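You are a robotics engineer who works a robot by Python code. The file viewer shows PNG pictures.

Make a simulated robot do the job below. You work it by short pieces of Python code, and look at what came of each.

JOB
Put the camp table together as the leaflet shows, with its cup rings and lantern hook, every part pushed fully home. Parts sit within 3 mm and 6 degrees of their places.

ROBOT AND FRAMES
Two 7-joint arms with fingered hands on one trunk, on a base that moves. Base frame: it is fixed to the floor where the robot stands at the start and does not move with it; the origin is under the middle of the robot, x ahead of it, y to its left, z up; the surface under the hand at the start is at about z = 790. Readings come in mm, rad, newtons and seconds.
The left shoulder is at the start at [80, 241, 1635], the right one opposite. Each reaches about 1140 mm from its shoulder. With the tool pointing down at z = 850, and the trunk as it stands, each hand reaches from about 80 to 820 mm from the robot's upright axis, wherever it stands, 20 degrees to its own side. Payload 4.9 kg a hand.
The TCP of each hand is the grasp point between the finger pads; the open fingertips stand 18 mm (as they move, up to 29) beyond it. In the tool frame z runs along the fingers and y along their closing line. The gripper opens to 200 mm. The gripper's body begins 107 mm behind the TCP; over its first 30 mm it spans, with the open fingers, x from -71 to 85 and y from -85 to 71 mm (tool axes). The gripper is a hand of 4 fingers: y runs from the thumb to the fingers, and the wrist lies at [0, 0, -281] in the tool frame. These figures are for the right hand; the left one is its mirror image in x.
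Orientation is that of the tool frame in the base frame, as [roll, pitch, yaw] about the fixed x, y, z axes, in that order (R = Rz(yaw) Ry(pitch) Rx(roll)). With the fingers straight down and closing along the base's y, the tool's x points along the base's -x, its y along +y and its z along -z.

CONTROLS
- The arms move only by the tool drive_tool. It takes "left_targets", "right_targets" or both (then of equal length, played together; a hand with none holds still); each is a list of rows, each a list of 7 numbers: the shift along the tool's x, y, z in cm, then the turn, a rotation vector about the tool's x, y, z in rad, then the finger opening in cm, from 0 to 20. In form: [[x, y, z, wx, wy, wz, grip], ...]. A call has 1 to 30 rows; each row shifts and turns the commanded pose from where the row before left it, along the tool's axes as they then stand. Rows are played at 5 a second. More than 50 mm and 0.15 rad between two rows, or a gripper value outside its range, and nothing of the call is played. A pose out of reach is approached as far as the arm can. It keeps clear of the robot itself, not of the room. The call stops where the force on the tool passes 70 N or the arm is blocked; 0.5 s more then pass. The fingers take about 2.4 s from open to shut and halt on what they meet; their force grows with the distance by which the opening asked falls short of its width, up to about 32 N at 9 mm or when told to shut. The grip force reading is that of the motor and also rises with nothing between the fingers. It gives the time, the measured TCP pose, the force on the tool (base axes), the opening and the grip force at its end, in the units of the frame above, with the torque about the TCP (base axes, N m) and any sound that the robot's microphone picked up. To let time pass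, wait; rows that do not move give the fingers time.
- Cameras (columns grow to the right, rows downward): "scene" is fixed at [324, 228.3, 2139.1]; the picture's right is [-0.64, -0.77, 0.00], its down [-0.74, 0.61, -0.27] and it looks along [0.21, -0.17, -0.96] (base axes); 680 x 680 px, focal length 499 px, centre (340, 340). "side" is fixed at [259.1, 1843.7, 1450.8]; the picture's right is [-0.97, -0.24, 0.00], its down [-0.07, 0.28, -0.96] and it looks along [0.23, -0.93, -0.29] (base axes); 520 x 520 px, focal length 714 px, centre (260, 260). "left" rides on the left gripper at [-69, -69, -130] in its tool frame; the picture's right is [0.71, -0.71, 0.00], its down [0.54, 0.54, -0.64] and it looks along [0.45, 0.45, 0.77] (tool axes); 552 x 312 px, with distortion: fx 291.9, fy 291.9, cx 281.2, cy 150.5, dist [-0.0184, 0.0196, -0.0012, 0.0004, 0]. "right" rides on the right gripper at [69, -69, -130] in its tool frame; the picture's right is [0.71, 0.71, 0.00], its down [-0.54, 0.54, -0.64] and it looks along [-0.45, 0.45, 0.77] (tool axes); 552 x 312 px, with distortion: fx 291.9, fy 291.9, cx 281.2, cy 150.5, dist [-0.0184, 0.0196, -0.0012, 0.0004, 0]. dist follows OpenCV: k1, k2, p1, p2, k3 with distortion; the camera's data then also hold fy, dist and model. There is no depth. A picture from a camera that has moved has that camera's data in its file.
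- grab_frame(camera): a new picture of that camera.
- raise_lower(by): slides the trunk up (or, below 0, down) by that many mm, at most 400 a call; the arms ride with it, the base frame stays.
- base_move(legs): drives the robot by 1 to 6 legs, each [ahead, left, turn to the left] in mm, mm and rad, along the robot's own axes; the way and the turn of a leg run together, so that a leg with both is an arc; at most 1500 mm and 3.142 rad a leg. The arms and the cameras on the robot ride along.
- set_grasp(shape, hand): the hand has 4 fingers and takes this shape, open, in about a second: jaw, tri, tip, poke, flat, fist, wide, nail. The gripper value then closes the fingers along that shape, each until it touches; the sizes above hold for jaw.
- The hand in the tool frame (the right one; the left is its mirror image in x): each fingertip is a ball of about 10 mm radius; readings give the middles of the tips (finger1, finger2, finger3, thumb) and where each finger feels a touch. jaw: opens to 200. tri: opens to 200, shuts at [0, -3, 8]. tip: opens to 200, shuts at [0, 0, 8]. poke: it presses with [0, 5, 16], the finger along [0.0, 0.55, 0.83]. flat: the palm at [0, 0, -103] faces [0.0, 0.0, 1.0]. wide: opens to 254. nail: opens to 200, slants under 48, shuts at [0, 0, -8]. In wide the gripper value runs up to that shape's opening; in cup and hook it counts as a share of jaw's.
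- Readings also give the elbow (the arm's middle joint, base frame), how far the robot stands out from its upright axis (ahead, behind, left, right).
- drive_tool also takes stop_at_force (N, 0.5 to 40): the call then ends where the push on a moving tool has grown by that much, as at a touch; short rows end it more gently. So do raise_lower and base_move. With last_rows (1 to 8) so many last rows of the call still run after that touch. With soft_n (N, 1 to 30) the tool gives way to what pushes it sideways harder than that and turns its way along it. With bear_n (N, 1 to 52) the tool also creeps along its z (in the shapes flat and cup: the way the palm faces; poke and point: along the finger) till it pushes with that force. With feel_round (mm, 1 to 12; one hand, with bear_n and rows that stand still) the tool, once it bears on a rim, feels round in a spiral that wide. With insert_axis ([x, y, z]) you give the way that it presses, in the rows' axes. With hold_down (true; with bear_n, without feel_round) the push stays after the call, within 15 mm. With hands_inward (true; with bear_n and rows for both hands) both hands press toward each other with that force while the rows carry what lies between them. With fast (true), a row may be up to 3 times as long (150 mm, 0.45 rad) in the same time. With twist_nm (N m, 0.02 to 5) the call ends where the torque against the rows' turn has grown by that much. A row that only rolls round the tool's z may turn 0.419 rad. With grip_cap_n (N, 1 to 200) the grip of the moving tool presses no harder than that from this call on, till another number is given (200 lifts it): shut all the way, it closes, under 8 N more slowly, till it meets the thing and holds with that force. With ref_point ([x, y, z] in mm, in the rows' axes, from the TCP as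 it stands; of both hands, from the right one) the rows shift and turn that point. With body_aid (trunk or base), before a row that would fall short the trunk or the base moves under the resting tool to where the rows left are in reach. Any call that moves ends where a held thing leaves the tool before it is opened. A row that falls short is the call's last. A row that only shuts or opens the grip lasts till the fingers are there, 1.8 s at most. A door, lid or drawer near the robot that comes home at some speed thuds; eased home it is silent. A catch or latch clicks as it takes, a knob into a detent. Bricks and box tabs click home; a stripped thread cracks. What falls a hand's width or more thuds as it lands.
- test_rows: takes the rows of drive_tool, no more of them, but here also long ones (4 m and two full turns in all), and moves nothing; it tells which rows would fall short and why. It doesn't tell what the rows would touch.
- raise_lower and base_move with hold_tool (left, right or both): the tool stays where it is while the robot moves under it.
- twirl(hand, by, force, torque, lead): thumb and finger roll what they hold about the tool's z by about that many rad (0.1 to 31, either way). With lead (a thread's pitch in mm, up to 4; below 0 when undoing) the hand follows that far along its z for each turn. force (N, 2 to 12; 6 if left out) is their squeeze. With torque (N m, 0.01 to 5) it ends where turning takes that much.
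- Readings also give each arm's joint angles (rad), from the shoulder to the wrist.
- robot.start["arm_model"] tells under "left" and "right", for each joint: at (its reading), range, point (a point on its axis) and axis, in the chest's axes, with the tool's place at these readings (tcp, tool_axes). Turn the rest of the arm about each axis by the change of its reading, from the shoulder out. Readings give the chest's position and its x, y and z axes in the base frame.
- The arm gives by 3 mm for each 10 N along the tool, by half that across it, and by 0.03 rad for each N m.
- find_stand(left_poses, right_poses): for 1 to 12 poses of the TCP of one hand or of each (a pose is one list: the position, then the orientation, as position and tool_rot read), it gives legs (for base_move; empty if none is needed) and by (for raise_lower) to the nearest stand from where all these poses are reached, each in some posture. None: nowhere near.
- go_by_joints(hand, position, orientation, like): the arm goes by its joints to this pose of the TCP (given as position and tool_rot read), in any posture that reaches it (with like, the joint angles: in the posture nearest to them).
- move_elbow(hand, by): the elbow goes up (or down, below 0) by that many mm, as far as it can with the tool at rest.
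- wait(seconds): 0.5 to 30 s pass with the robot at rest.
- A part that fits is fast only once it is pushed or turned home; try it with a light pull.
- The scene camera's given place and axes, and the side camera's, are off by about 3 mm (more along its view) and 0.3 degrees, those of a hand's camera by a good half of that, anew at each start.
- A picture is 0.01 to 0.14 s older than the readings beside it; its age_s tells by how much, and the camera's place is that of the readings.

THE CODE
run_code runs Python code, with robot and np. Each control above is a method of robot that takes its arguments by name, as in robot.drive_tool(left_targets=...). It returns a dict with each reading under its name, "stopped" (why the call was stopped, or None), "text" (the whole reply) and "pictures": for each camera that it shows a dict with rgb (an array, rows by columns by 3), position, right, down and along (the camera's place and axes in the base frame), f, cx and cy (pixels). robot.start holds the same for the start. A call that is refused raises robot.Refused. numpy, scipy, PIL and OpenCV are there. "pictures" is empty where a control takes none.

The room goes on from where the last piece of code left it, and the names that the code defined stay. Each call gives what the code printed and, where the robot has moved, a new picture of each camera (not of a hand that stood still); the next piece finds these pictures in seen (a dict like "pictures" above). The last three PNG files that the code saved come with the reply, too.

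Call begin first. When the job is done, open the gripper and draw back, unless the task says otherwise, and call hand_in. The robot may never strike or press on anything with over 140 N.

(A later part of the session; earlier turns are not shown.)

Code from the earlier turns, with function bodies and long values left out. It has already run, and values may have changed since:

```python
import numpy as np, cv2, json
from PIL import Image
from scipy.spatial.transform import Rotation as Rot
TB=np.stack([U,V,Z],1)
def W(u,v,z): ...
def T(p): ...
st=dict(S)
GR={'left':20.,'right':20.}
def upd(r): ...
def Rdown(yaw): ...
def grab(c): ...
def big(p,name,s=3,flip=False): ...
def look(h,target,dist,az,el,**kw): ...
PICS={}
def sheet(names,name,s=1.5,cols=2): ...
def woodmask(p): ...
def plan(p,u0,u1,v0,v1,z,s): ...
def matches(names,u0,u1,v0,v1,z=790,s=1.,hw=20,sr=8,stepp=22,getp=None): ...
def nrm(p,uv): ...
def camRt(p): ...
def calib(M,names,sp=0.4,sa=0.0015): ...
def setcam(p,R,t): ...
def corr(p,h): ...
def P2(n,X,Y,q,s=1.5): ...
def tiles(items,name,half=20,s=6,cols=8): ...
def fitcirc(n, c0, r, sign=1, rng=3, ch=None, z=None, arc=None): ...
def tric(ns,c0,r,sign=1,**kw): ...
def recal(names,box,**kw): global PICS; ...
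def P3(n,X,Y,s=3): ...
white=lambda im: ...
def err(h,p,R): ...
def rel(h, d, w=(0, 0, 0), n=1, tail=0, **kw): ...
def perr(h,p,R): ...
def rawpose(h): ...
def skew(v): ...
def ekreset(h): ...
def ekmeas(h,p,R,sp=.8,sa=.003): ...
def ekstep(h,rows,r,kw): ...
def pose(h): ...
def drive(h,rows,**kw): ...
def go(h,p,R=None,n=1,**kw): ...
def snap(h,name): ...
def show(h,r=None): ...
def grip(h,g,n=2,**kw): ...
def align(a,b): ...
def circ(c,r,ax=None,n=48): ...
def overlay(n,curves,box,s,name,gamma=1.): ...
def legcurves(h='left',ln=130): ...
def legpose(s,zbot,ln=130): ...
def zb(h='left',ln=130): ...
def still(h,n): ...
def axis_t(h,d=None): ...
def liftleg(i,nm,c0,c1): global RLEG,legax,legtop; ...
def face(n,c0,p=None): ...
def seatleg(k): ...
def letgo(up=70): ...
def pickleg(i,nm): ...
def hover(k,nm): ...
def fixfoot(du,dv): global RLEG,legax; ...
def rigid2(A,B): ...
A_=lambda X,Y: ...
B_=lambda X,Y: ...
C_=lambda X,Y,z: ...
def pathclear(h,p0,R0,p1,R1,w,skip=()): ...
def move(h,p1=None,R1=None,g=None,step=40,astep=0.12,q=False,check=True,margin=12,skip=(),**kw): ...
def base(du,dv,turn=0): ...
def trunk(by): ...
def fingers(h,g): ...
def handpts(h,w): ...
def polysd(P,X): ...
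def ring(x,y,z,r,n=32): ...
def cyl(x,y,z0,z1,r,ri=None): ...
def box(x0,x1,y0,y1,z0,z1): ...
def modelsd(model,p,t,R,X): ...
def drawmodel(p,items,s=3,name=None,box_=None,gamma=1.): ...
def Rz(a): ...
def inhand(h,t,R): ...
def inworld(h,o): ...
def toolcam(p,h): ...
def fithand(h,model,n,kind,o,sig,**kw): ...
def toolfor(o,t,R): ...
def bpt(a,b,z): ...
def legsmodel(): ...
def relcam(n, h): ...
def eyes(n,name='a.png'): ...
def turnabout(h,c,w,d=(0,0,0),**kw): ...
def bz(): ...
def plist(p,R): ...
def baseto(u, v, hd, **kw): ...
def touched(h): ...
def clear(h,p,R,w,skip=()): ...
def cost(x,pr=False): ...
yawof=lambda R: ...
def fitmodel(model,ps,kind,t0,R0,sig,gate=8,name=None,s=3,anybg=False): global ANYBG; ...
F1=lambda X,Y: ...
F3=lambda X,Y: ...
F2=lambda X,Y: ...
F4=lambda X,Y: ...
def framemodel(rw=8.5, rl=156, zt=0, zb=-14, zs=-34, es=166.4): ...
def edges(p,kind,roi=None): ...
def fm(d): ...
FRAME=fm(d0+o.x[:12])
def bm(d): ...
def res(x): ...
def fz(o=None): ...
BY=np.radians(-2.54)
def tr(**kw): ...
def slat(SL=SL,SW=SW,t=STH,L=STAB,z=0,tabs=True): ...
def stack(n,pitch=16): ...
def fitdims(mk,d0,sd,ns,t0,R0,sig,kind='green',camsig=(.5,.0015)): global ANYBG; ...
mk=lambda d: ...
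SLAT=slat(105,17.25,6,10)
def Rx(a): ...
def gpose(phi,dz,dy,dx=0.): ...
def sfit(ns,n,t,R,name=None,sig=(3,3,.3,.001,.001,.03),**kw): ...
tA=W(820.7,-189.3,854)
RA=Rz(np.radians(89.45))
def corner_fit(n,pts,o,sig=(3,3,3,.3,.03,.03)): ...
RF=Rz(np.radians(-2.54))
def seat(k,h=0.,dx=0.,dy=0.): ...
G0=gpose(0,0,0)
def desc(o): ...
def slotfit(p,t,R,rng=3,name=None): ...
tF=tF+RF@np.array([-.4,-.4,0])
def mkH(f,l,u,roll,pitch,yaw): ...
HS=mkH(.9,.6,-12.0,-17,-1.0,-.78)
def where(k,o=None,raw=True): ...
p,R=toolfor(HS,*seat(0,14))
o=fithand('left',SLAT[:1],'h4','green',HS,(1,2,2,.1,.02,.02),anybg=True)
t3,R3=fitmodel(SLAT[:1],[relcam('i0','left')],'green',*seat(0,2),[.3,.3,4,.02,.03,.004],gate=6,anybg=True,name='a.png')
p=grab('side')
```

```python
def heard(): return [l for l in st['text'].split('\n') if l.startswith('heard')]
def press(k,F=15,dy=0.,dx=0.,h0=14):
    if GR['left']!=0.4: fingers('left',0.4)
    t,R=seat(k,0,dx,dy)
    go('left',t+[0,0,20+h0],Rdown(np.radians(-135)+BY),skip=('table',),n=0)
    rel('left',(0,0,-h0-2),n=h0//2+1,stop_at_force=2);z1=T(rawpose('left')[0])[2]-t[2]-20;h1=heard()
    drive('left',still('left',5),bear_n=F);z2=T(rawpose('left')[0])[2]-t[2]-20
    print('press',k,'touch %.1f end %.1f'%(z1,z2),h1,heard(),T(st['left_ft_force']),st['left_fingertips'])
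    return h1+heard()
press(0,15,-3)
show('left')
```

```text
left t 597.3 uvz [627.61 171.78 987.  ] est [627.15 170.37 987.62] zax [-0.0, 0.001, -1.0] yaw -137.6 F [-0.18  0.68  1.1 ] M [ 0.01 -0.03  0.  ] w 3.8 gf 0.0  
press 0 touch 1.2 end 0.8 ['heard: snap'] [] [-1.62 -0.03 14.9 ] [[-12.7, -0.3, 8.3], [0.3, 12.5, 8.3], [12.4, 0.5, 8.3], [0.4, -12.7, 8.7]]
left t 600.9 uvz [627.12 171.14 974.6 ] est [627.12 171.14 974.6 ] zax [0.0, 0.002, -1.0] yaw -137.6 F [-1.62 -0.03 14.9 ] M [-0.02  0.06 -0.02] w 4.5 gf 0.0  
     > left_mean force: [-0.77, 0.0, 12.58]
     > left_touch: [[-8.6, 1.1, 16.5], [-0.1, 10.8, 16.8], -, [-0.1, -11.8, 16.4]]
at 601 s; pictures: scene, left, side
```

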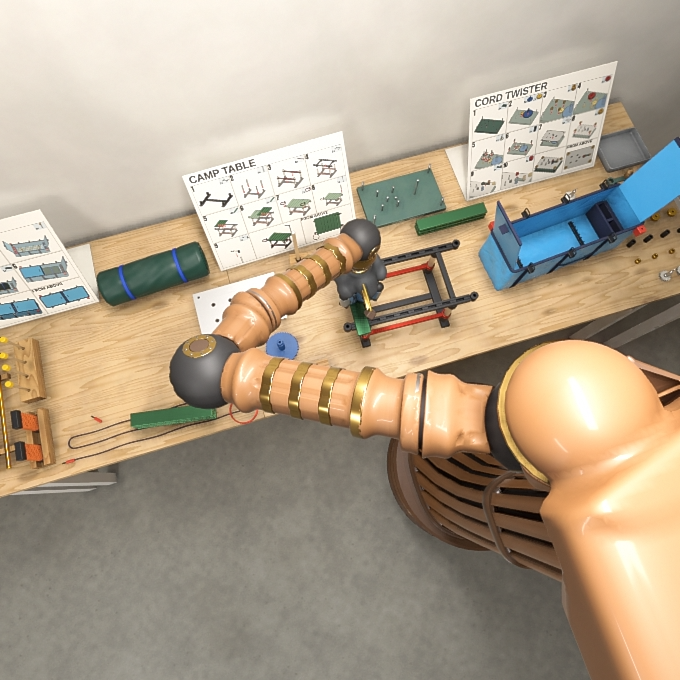

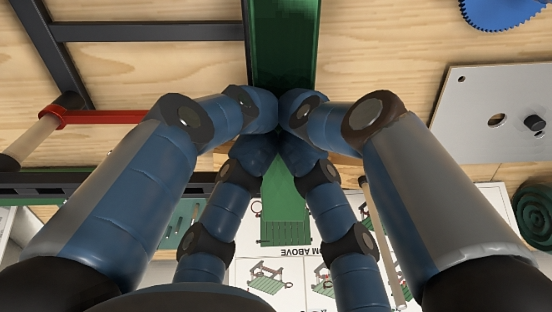

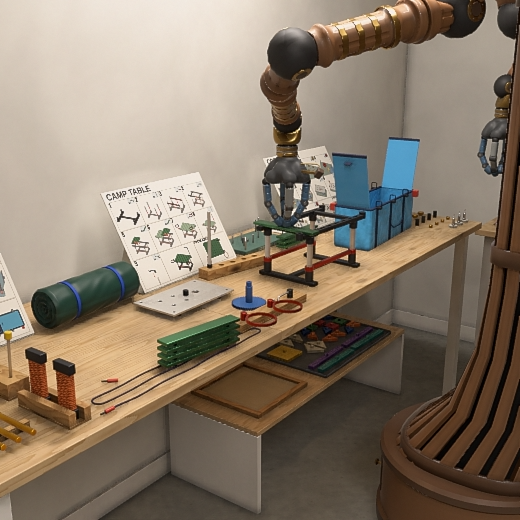

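```python
rel('left',(0,0,50),n=2);ekreset('left')
GR['left']=7.2
move('left',W(790,0,1030),Rdown(np.radians(-90)),q=True)
def flat(t,R,z): 
    t=t.copy();t[2]=z;return t,Rz(Rot.from_matrix(TB.T@R).as_euler('xyz')[2])
def pick(t1,R1,n,dz=15,cap=10,high=110,margin=4,skip=()):
    z=790+16*n;t1,R1=flat(t1,R1,z);G=gpose(0,dz,0)
    p,R=toolfor(G,t1,R1)
    move('left',p+W(0,0,high),R,q=True,g=7.2,margin=margin,skip=skip)
    go('left',p+W(0,0,45),R,margin=margin,skip=skip,n=0);snap('left','g0')
    t1,R1=flat(*sfit([relcam('g0','left')],1,t1,R1,sig=(4,3,.01,.0002,.0002,.03)),z)
    p,R=toolfor(G,t1,R1)
    go('left',p+W(0,0,12),R,margin=margin,skip=skip);snap('left','g1')
    t1,R1=flat(*sfit([relcam('g1','left')],1,t1-[0,0,1.2],R1,'a.png',sig=(3,3,.01,.0002,.0002,.03)),z)
    return t1,R1
def close(t1,R1,dz=15,cap=10,margin=4,skip=()):
    global HS
    p,R=toolfor(gpose(0,dz,0),t1,R1)
    r=go('left',p,R,margin=margin,skip=skip,stop_at_force=3)
    assert not r['stopped']
    H=inhand('left',t1,R1)
    grip('left',0,4,grip_cap_n=cap)
    snap('left','g2');HS=fithand('left',SLAT[:1],'g2','green',H,(1.5,3,3,.1,.02,.03),name='b.png');print(desc(H),desc(HS))
t1,R1=pick(tA,RA,3)
close(t1,R1)
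```

```text
left t 606.7 uvz [ 820.07 -191.6   899.8 ] est [ 820.41 -190.25  898.77] zax [-0.001, -0.002, -1.0] yaw -45.6 F [-0.12 -0.48  0.8 ] M [-0.02  0.06 -0.02] w 72.4 gf 0.0  
fit n 543 rms 0.34 d [-0.36 -0.38 -0.  ] deg [ 0.   -0.   -0.06] sd [0.25 0.05 0.01 0.01 0.01 0.06]
slat [ 821.08 -189.66  838.  ] [ 0.   -0.   89.39]
left t 608.2 uvz [ 821.51 -190.89  866.  ] est [ 821.17 -189.89  865.2 ] zax [-0.0, 0.001, -1.0] yaw -45.6 F [-0.28 -0.12  0.2 ] M [-0.01 -0.03  0.01] w 72.4 gf 0.0  
fit n 596 rms 0.20 d [ 0.18  0.26 -0.  ] deg [ 0. -0. -0.] sd [0.24 0.03 0.01 0.01 0.01 0.04]
slat [ 820.82 -189.48  836.8 ] [ 0.   -0.   89.38]
left t 609.6 uvz [ 821.5  -189.05  854.  ] est [ 820.95 -189.35  853.17] zax [-0.0, 0.001, -1.0] yaw -45.6 F [-0.44 -0.51 -0.3 ] M [0.   0.   0.02] w 72.4 gf 0.0  
left t 611.9 uvz [ 823.   -188.75  853.1 ] est [ 821.29 -189.25  853.15] zax [-0.0, 0.001, -1.0] yaw -45.6 F [0.38 0.92 0.6 ] M [-0.02 -0.02 -0.03] w 35.2 gf 9.4  
     > left_mean force: [-0.37, -0.4, 1.29]
     > left_touch: [[-27.4, 0.9, 19.1], [1.7, 26.0, 18.6], [26.6, 1.3, 18.2], [-5.2, -25.5, 18.0]]
     tips [[-28.9, 5.2, 8.6], [-4.1, 28.2, 7.9], [27.7, -3.7, 7.3], [0.3, -24.8, 8.2]]
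fit n 361 rms 0.46 d [ 4.88 -0.15  2.58] deg [-0.14  2.72  2.83] sd [1.42 0.09 0.44 0.99 0.38 0.06]
(array([ -0.14,   0.13, -15.17]), array([-0.  ,  0.05, -0.01])) (array([  4.75,  -0.02, -12.59]), array([-0.07,  2.78,  2.82]))
at 612 s; pictures: scene, left, side, a.png, b.png
```

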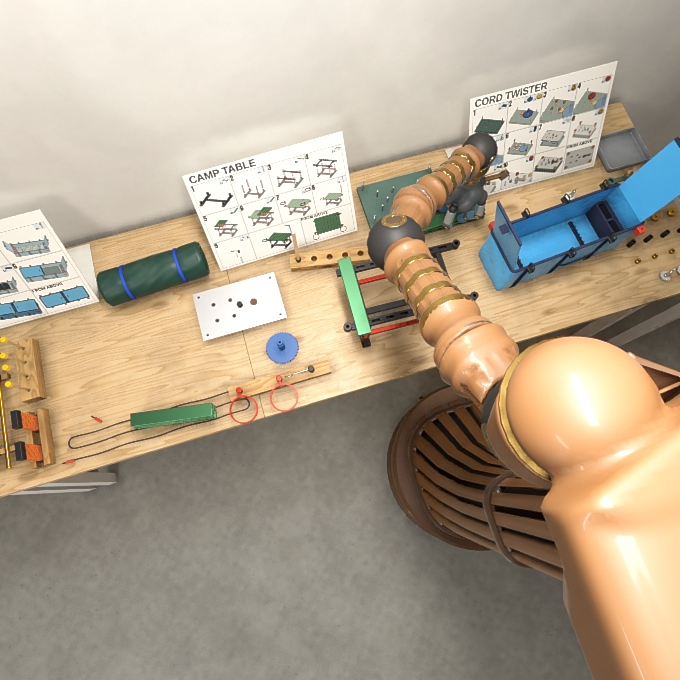

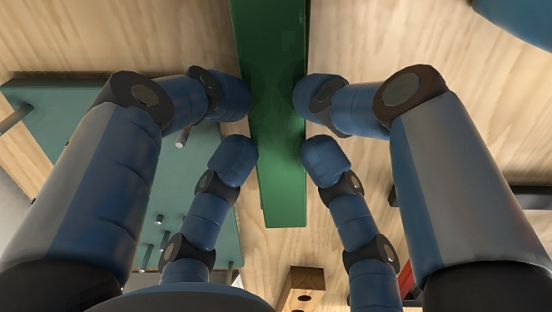

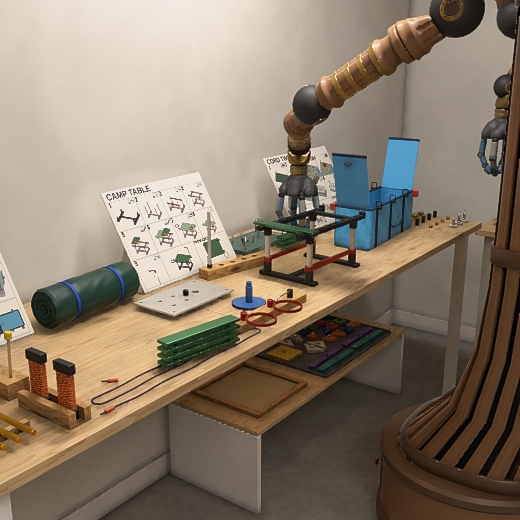

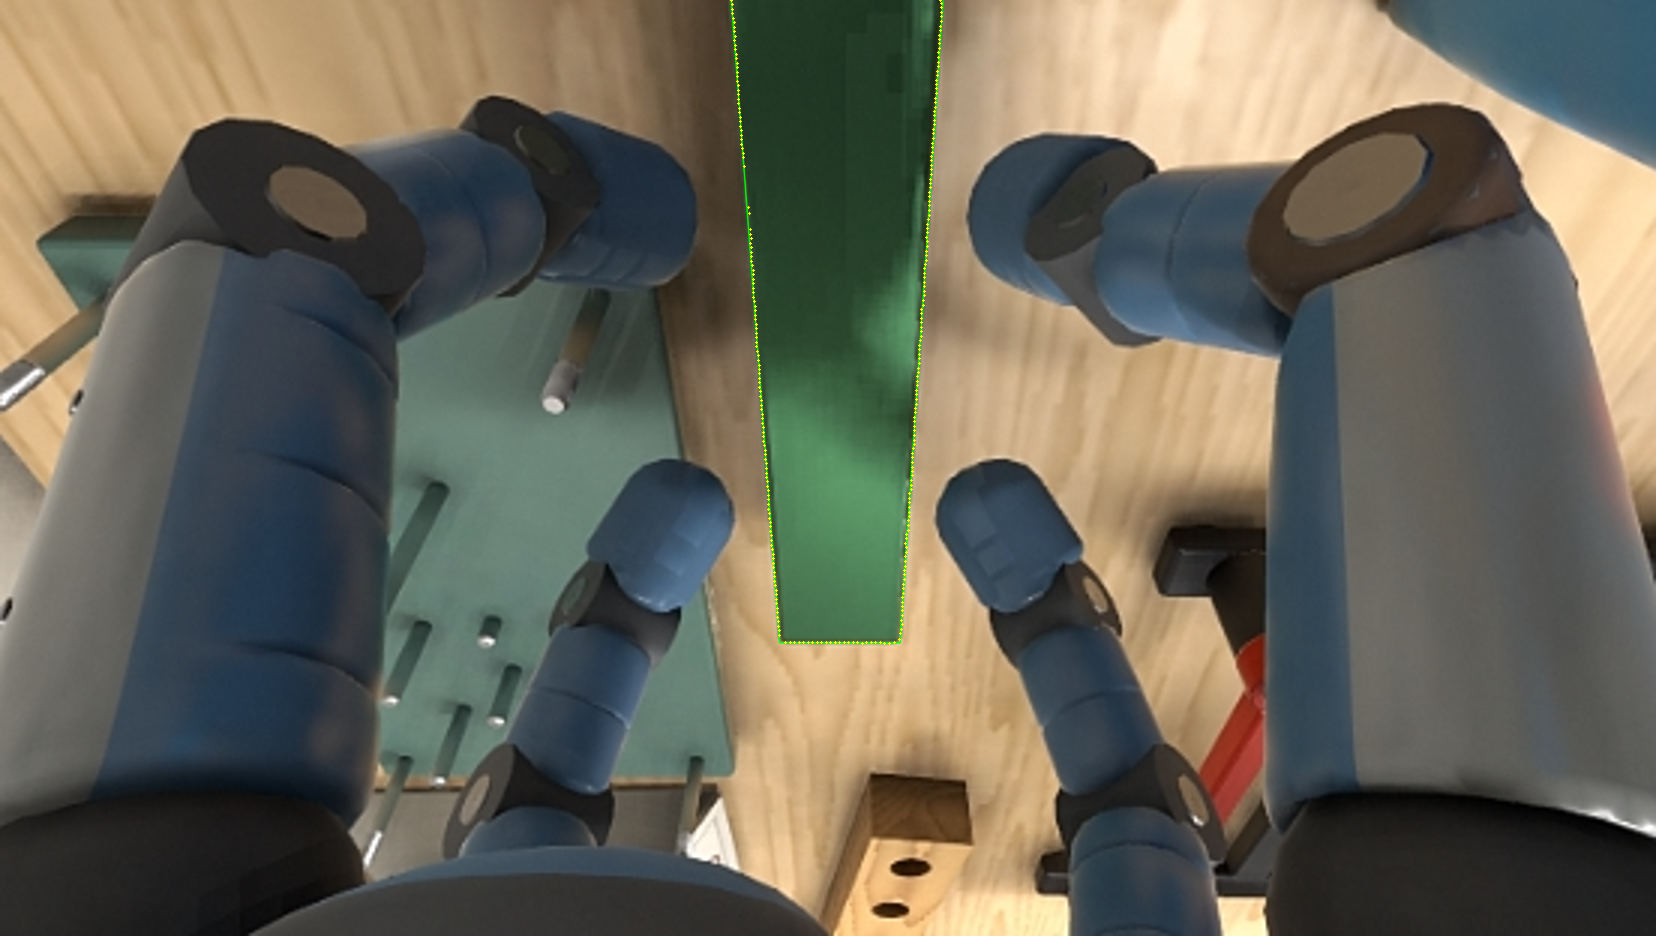

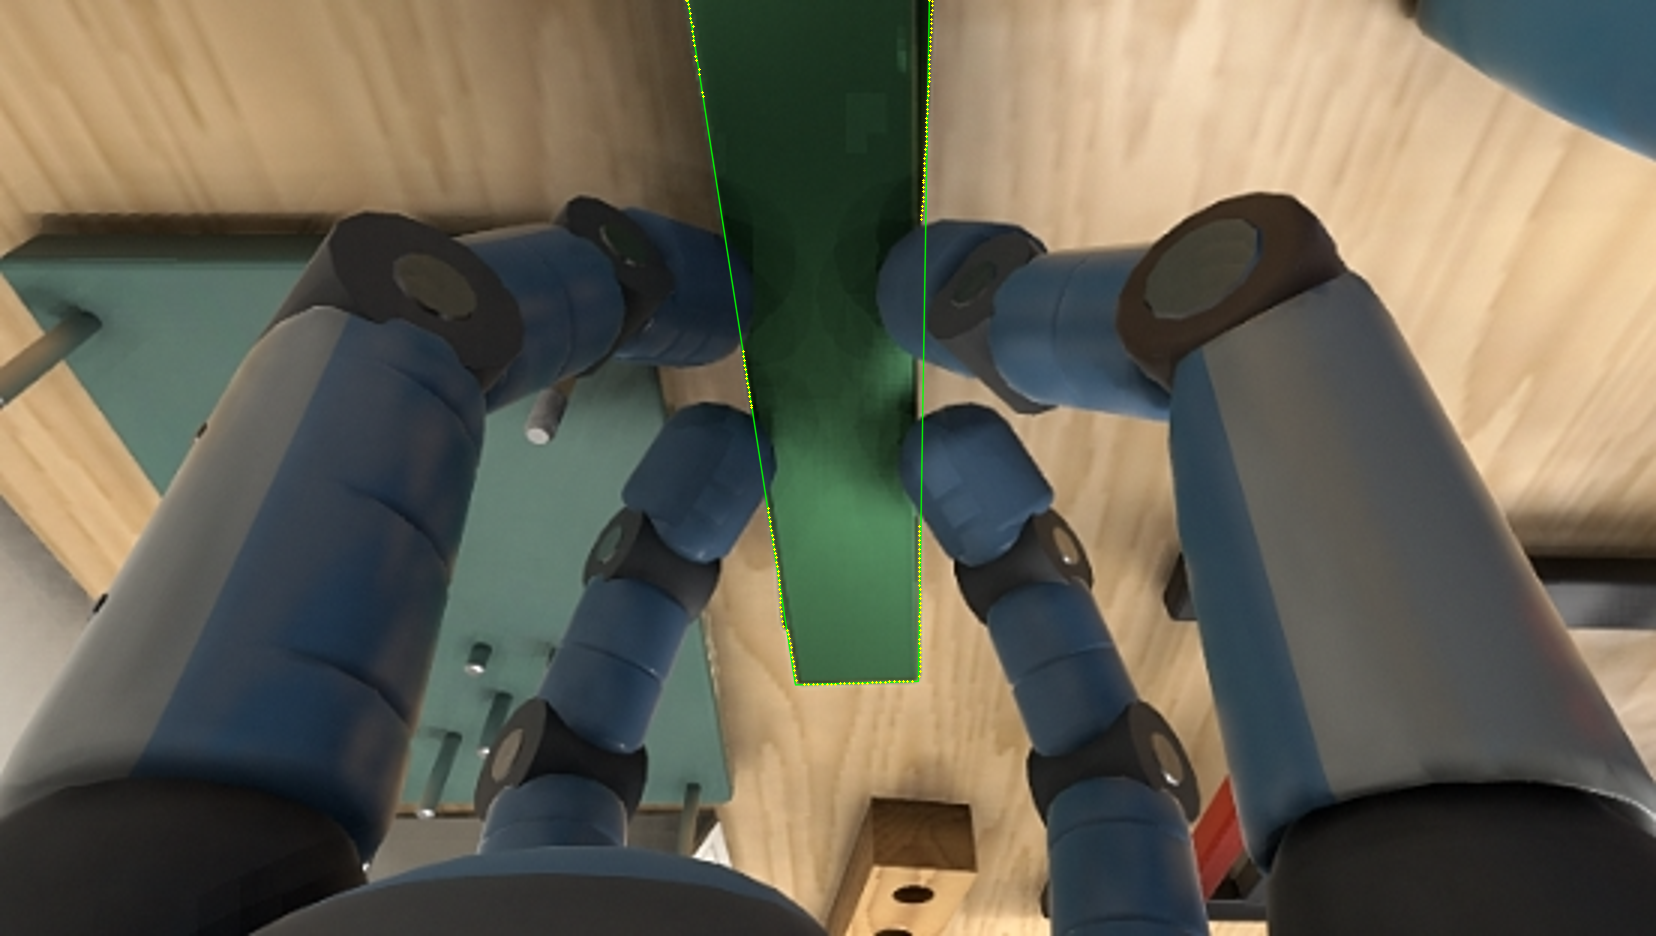

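```python
def chk(n='g3',name=None,anybg=False,sig=(1,2,2,.1,.02,.03)):
    snap('left',n);o=fithand('left',SLAT[:1],n,'green',HS,sig,name=name,anybg=anybg);print(desc(o),touched('left'),st['left_fingertips'],st['left_gripper_width'],st['left_finger_force']);return o
HS=mkH(0,0,-16,0,0,3)
rel('left',(0,0,4),n=2);o=chk()
upd(robot.wait(seconds=4));o=chk();print([l for l in st['text'].split('\n') if 'mean' in l])
for i in range(3):
    rel('left',(0,8,0));rel('left',(0,-8,0))
o=chk()
upd(robot.wait(seconds=8));o=chk(name='a.png');print([l for l in st['text'].split('\n') if 'mean' in l])
```

```text
fit n 393 rms 0.60 d [ 3.41 -0.54  1.73] deg [0.08 1.38 0.15] sd [1.38 0.06 0.43 1.   0.4  0.05]
(array([  3.43,  -0.36, -14.27]), array([0.08, 1.38, 3.15])) ['left_touch: [[-26.7, 1.6, 19.0], [2.1, 25.8, 18.7], [25.2, 0.6, 18.0], [-5.4, -26.3, 17.7]]'] [[-28.9, 5.2, 8.6], [-4.1, 28.2, 7.9], [27.9, -5.2, 7.0], [0.3, -24.8, 8.2]] 35.2 9.7
fit n 381 rms 0.60 d [ 3.3  -0.53  1.84] deg [0.08 1.39 0.15] sd [1.38 0.06 0.43 1.   0.4  0.05]
(array([  3.32,  -0.36, -14.16]), array([0.09, 1.39, 3.15])) ['left_touch: [[-26.6, 0.9, 19.8], [1.8, 26.0, 19.6], [25.9, 0.5, 17.9], [-4.7, -26.1, 18.3]]'] [[-28.9, 5.2, 8.6], [-4.1, 28.2, 7.9], [27.9, -5.2, 7.0], [0.3, -24.8, 8.2]] 35.2 9.9
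['left_mean force: [0.03, -0.05, -0.35]', 'right_mean force: [-0.08, -0.01, 0.0]']
fit n 406 rms 0.60 d [ 2.24 -0.81  0.44] deg [0.23 0.21 0.38] sd [1.37 0.07 0.44 1.01 0.42 0.06]
(array([  2.28,  -0.69, -15.56]), array([0.23, 0.21, 3.38])) ['left_touch: [[-26.4, 0.9, 19.1], [1.3, 25.7, 19.0], [25.3, 0.9, 17.3], [-4.8, -26.4, 19.0]]'] [[-28.9, 5.2, 8.6], [-4.1, 28.2, 7.9], [27.9, -5.2, 7.0], [0.3, -24.8, 8.2]] 34.9 10.3
fit n 405 rms 0.62 d [ 3.48 -0.59  1.45] deg [0.08 1.24 0.21] sd [1.44 0.06 0.44 1.   0.42 0.06]
(array([  3.51,  -0.41, -14.55]), array([0.08, 1.24, 3.21])) ['left_touch: [[-27.4, 1.0, 19.2], [1.2, 26.3, 18.5], [26.1, 1.8, 17.2], [-5.0, -25.7, 17.6]]'] [[-28.9, 5.2, 8.6], [-4.1, 28.2, 7.9], [27.9, -5.2, 7.0], [0.3, -24.8, 8.2]] 34.9 10.1
['left_mean force: [0.0, -0.09, -0.37]', 'right_mean force: [-0.07, -0.02, 0.01]']
at 629 s; pictures: scene, left, side, a.png
```

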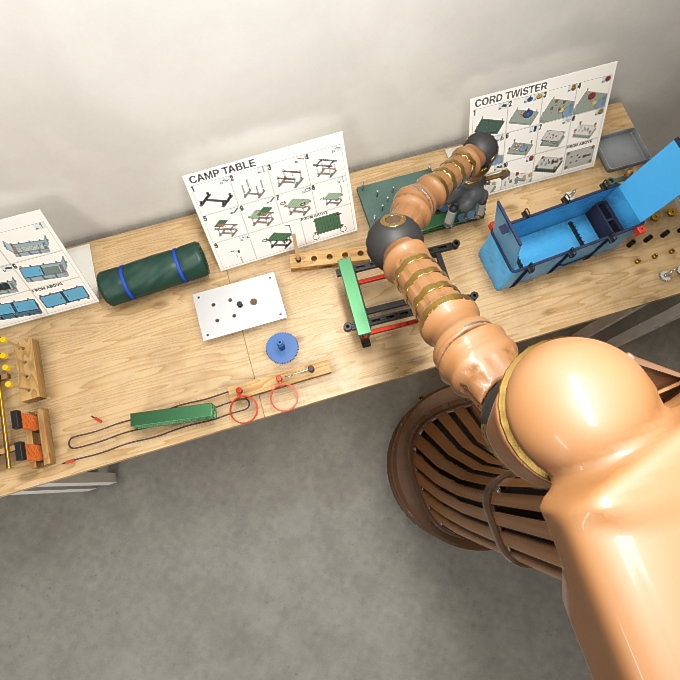

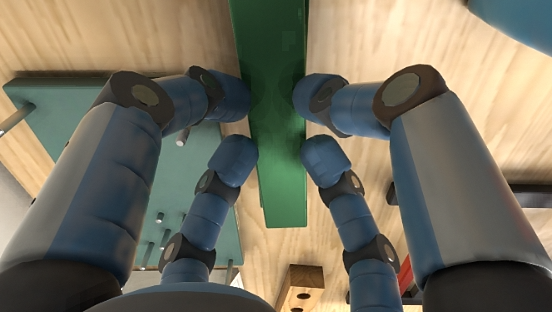

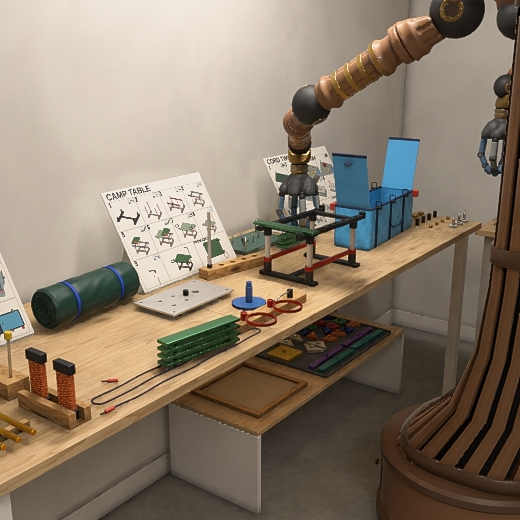

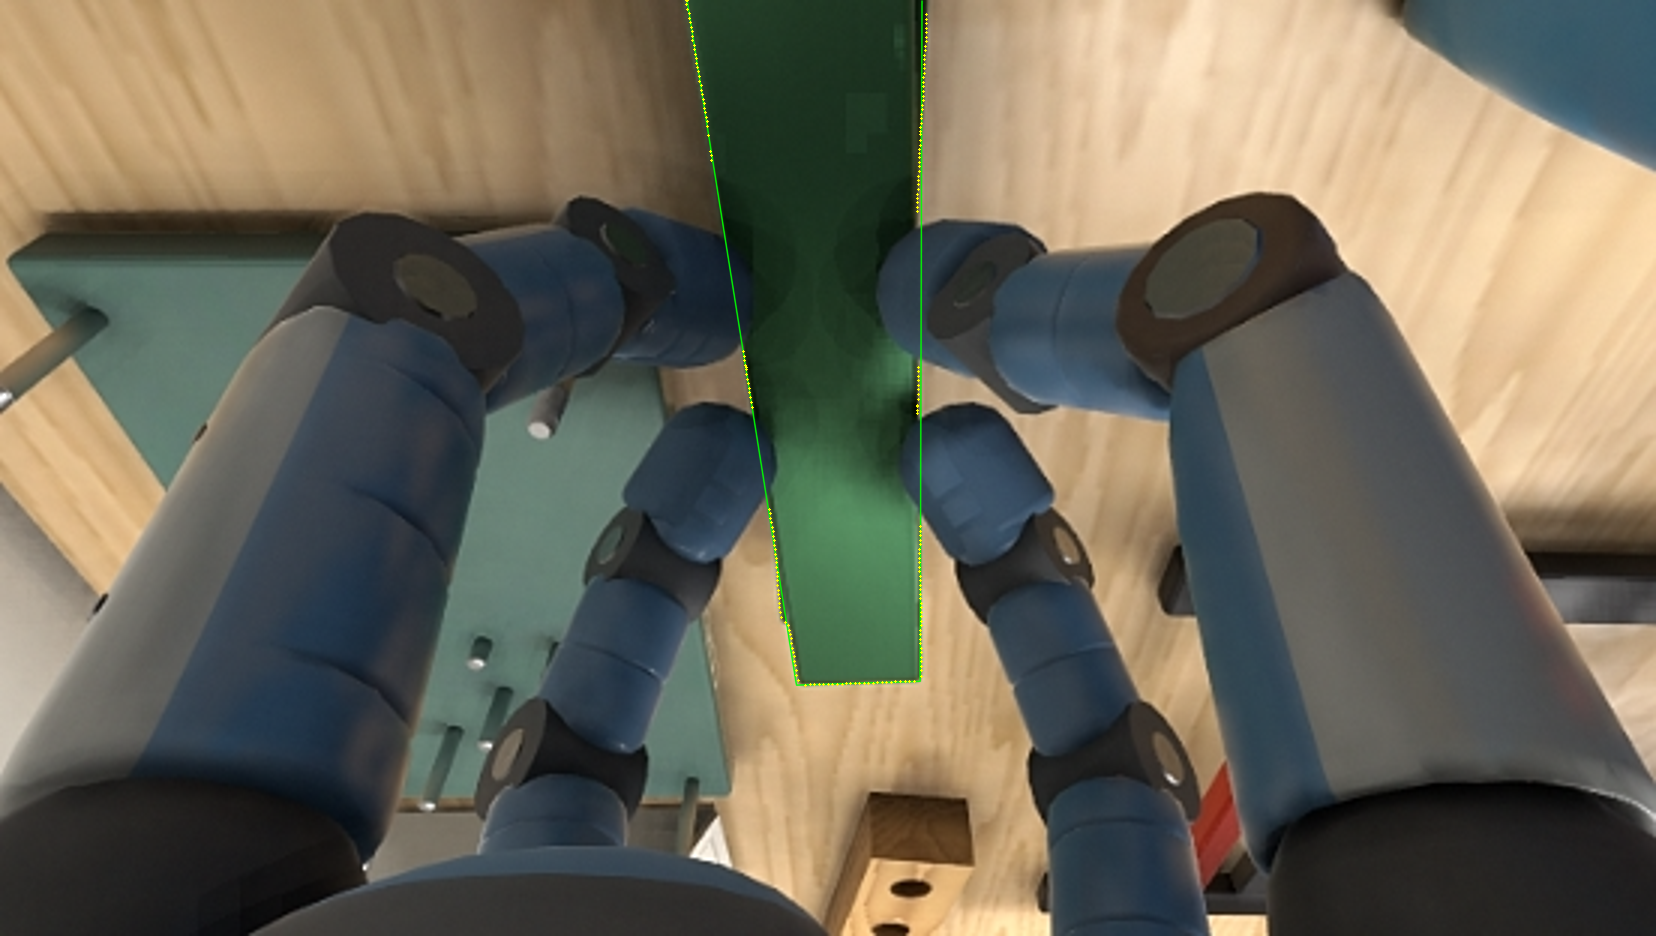

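```python
p,R=pose('left')
move('left',W(*T(p)[:2],1010),q=True,margin=4,step=25)
move('left',W(775,-60,1010),q=True,step=25)
HS=chk('g4','b.png',sig=(1,2,2,.03,.01,.03))
move('left',W(720,60,1010),Rdown(np.radians(-90)),q=True,step=25,astep=.1)
p,R=toolfor(HS,*seat(1,22))
move('left',p+W(0,0,12),R,q=True,step=25,astep=.1,skip=('table',))
go('left',p,R,skip=('table',))
o=chk('h0',anybg=True,sig=(1,2,2,.03,.01,.03))
print(slotfit(relcam('h0','left'),tF,RF))
drawmodel(relcam('h0','left'),[(FRAME,tF,RF),(SLAT,*inworld('left',o)),(SLAT[:1],*seat(0))],3,'a.png',gamma=.7);
```

```text
fit n 448 rms 0.18 d [ 4.14 -0.94 -1.05] deg [-0.   -0.02  1.18] sd [1.08 0.05 0.35 0.89 0.3  0.05]
(array([  4.19,  -0.72, -17.05]), array([-0.  , -0.02,  4.18])) ['left_touch: [[-27.0, 0.3, 18.5], [2.2, 26.4, 19.1], [25.6, 0.1, 18.3], [-4.5, -25.9, 17.6]]'] [[-28.0, 5.5, 9.3], [-4.1, 28.2, 7.9], [27.9, -5.2, 7.0], [0.3, -24.8, 8.2]] 34.7 9.6
left t 637.7 uvz [621.39 136.88 992.7 ] est [621.41 137.08 992.8 ] zax [-0.0, -0.0, -1.0] yaw -141.7 F [0.47 0.95 0.3 ] M [ 0.02  0.01 -0.01] w 34.6 gf 10.1  
     > left_touch: [[-25.9, 1.7, 19.1], [1.3, 24.8, 19.0], [25.0, 0.3, 17.8], [-4.9, -25.5, 17.4]]
fit n 223 rms 0.23 d [-0.01  0.22  0.53] deg [-0.06  0.01  0.57] sd [0.91 0.16 0.81 1.25 0.43 0.1 ]
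(array([  4.16,  -0.5 , -16.52]), array([-0.06, -0.  ,  4.76])) ['left_touch: [[-25.9, 1.7, 19.1], [1.3, 24.8, 19.0], [25.0, 0.3, 17.8], [-4.9, -25.5, 17.4]]'] [[-27.6, 7.2, 7.6], [-4.3, 26.8, 8.0], [28.0, -6.1, 6.4], [0.3, -24.8, 8.2]] 34.6 10.1
[(75, 7, np.float64(-0.52), np.float64(0.95), 84, 32)]
at 638 s; pictures: scene, left, side, b.png, a.png
```

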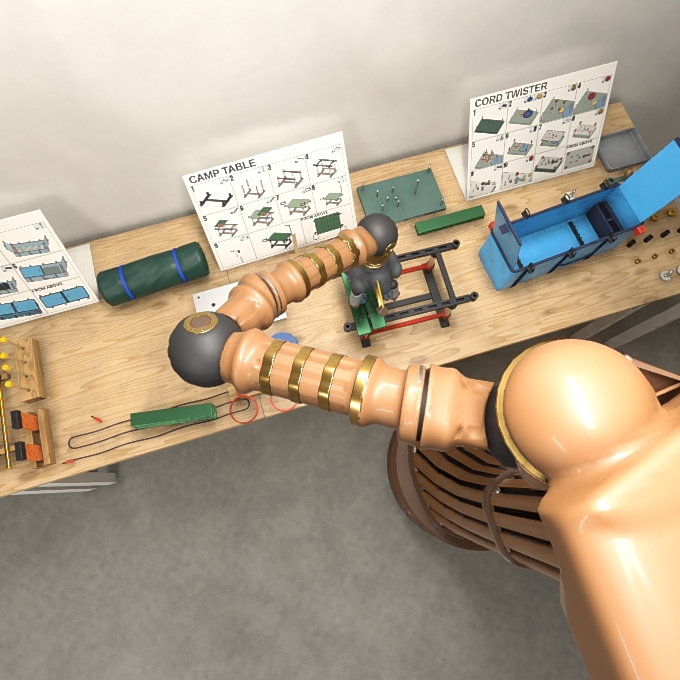

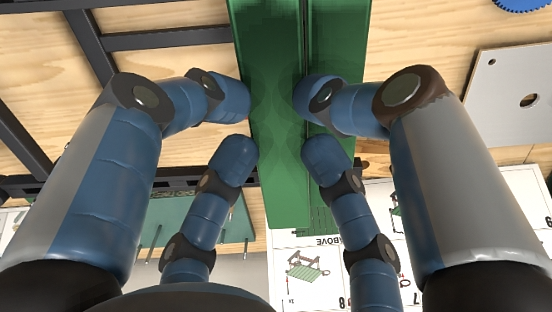

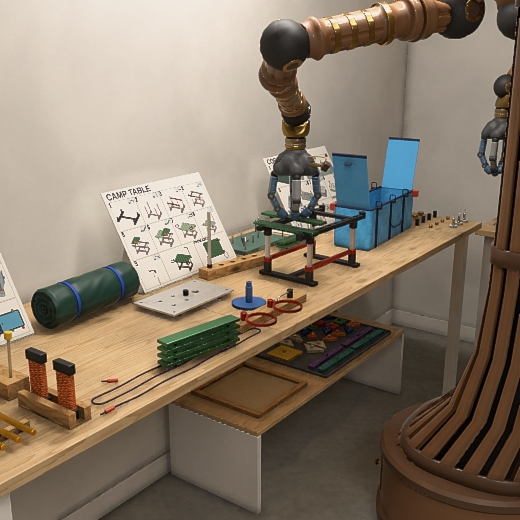

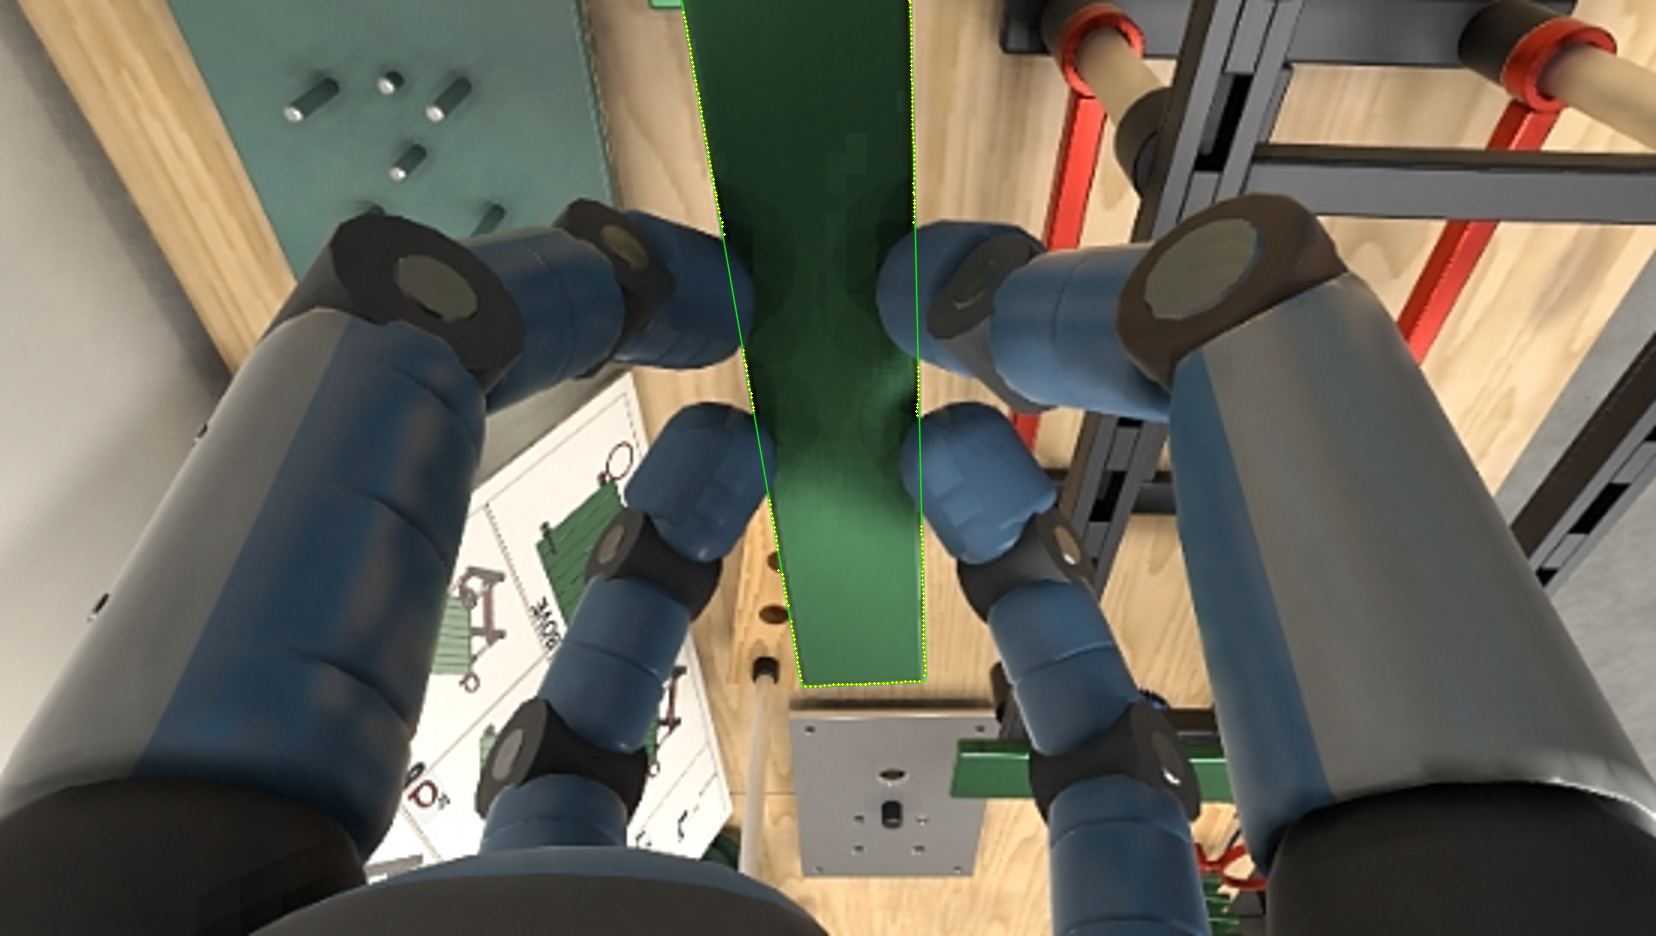

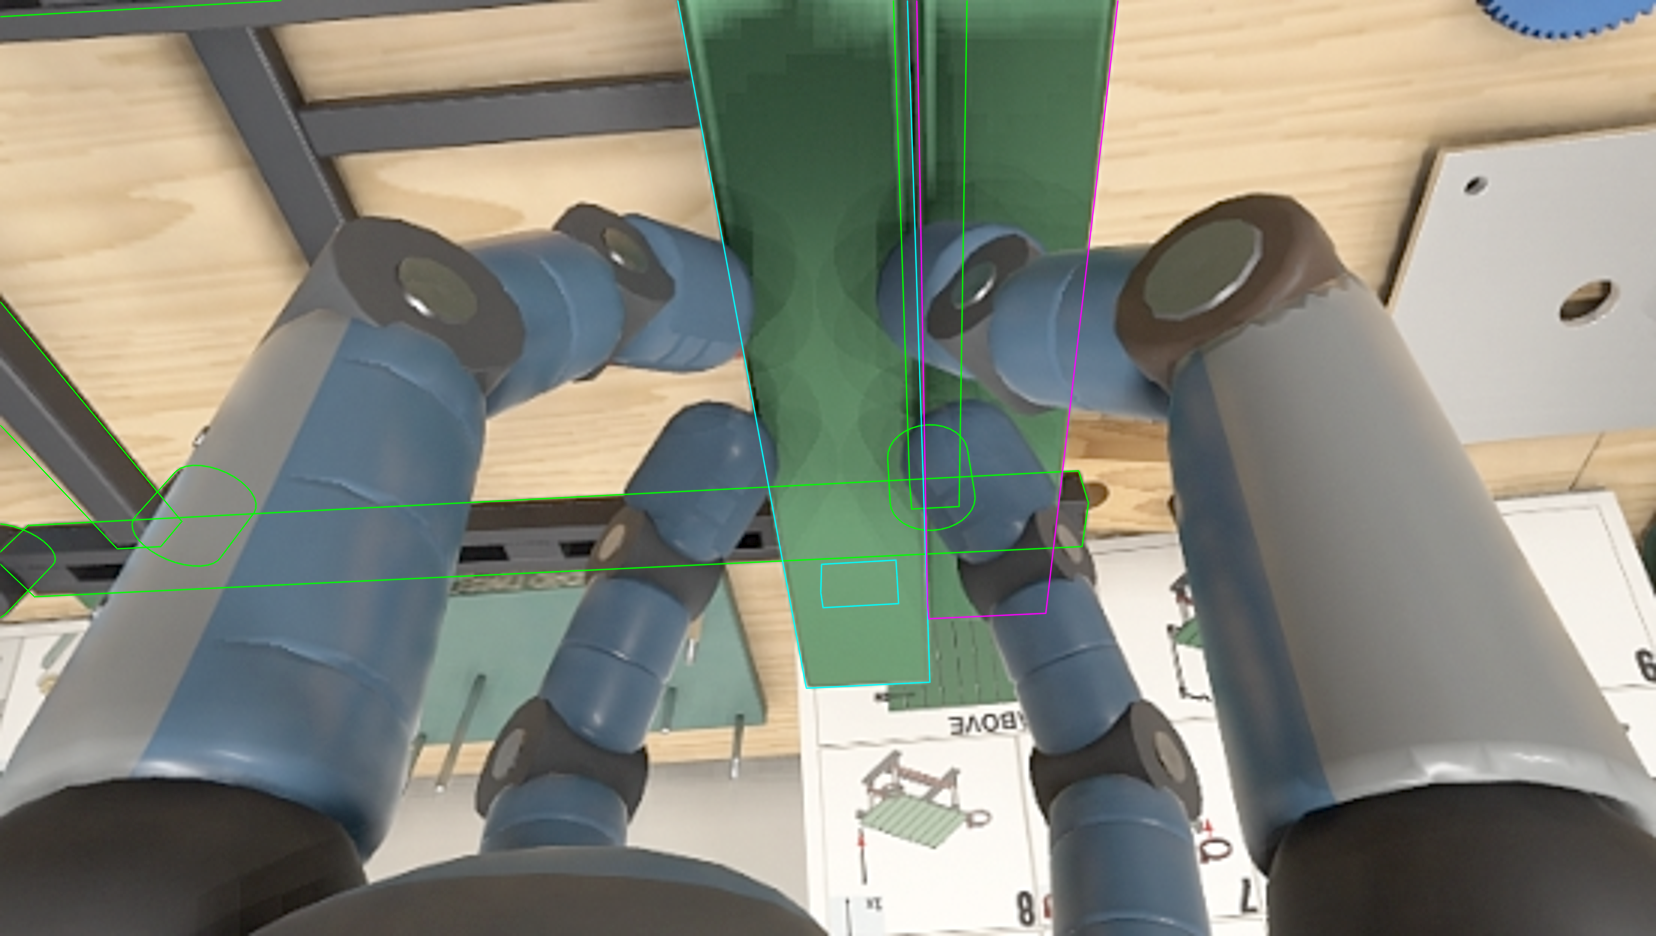

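```python
def adj(o,df=-.5,dz=.9): return (o[0]+o[1]@np.array([df,0,dz]),o[1])
def insert(k,hend=5.,dx=0.,dy=0.):
    global HS
    p,R=toolfor(adj(HS),*seat(k,14,dx,dy));go('left',p,R,check=False)
    HS=chk('h1',anybg=True,sig=(.5,1,.2,.005,.002,.02))
    pc=relcam('h1','left');print('slots',[tuple(float(v) for v in s) for s in slotfit(pc,tF,RF)])
    drawmodel(pc,[(FRAME,tF,RF),(SLAT,*inworld('left',HS))]+([(SLAT[:1],*seat(k-1))] if k else []),3,'a.png',gamma=.7)
    p,R=toolfor(adj(HS),*seat(k,13,dx,dy));go('left',p,R,check=False,n=0)
    n=int(round(13-hend));r=rel('left',(0,0,-(13-hend)),n=n,stop_at_force=3);show('left');print(where(k,adj(HS)))
    return r
HS=mkH(4.2,-.5,-16.9,0,0,4.76)
insert(1);
snap('left','h2');big(PICS['h2'],'b.png')
```

```text
left t 638.3 uvz [621.32 137.83 983.3 ] est [621.77 137.11 983.69] zax [0.0, -0.0, -1.0] yaw -142.3 F [ 1.15  0.37 -0.6 ] M [ 0.01 -0.01  0.02] w 34.6 gf 9.9  
     > left_touch: [[-26.7, 2.3, 19.7], [0.8, 25.1, 19.2], [24.7, -0.4, 18.0], [-5.1, -26.2, 17.8]]
fit n 237 rms 0.29 d [ 0.26 -0.06  0.05] deg [-0.01 -0.05  0.04] sd [0.47 0.07 0.21 0.28 0.14 0.06]
(array([  4.47,  -0.54, -16.85]), array([-0.01, -0.05,  4.8 ])) ['left_touch: [[-26.7, 2.3, 19.7], [0.8, 25.1, 19.2], [24.7, -0.4, 18.0], [-5.1, -26.2, 17.8]]'] [[-27.6, 7.2, 7.6], [-4.3, 26.8, 8.0], [28.0, -6.1, 6.4], [0.3, -24.8, 8.2]] 34.6 9.9
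slots [(75.0, 7.0, 0.23, 0.66, 70.0, 32.0)]
left t 638.7 uvz [621.53 138.35 982.9 ] est [621.62 137.23 982.77] zax [-0.001, -0.0, -1.0] yaw -142.3 F [-0.25  0.33 -0.7 ] M [-0.02 -0.01  0.02] w 34.6 gf 10.0  
     > left_touch: [[-25.6, 2.8, 19.7], [1.2, 26.2, 18.0], [24.3, -0.8, 18.1], [-4.9, -25.7, 17.5]]
left t 640.5 uvz [623.76 136.14 979.9 ] est [623.76 136.14 979.9 ] zax [0.001, -0.001, -1.0] yaw -142.3 F [-0.62  0.18  0.  ] M [-0.01 -0.    0.02] w 34.7 gf 10.3 STOP: stopped in row 6 (left hand): the force on the tool changed by as much as was asked; the commanded pose now lies on the row's line, as far along as the tool got
     > left_touch: [[-25.5, 1.4, 18.6], [2.0, 24.8, 19.2], [24.2, -0.4, 18.1], [-4.1, -25.6, 17.9]]
(array([ 2.2, -0.8, 10.2]), array([-0.1, -0.1,  0. ]))
at 640 s; pictures: scene, left, side, a.png, b.png
```

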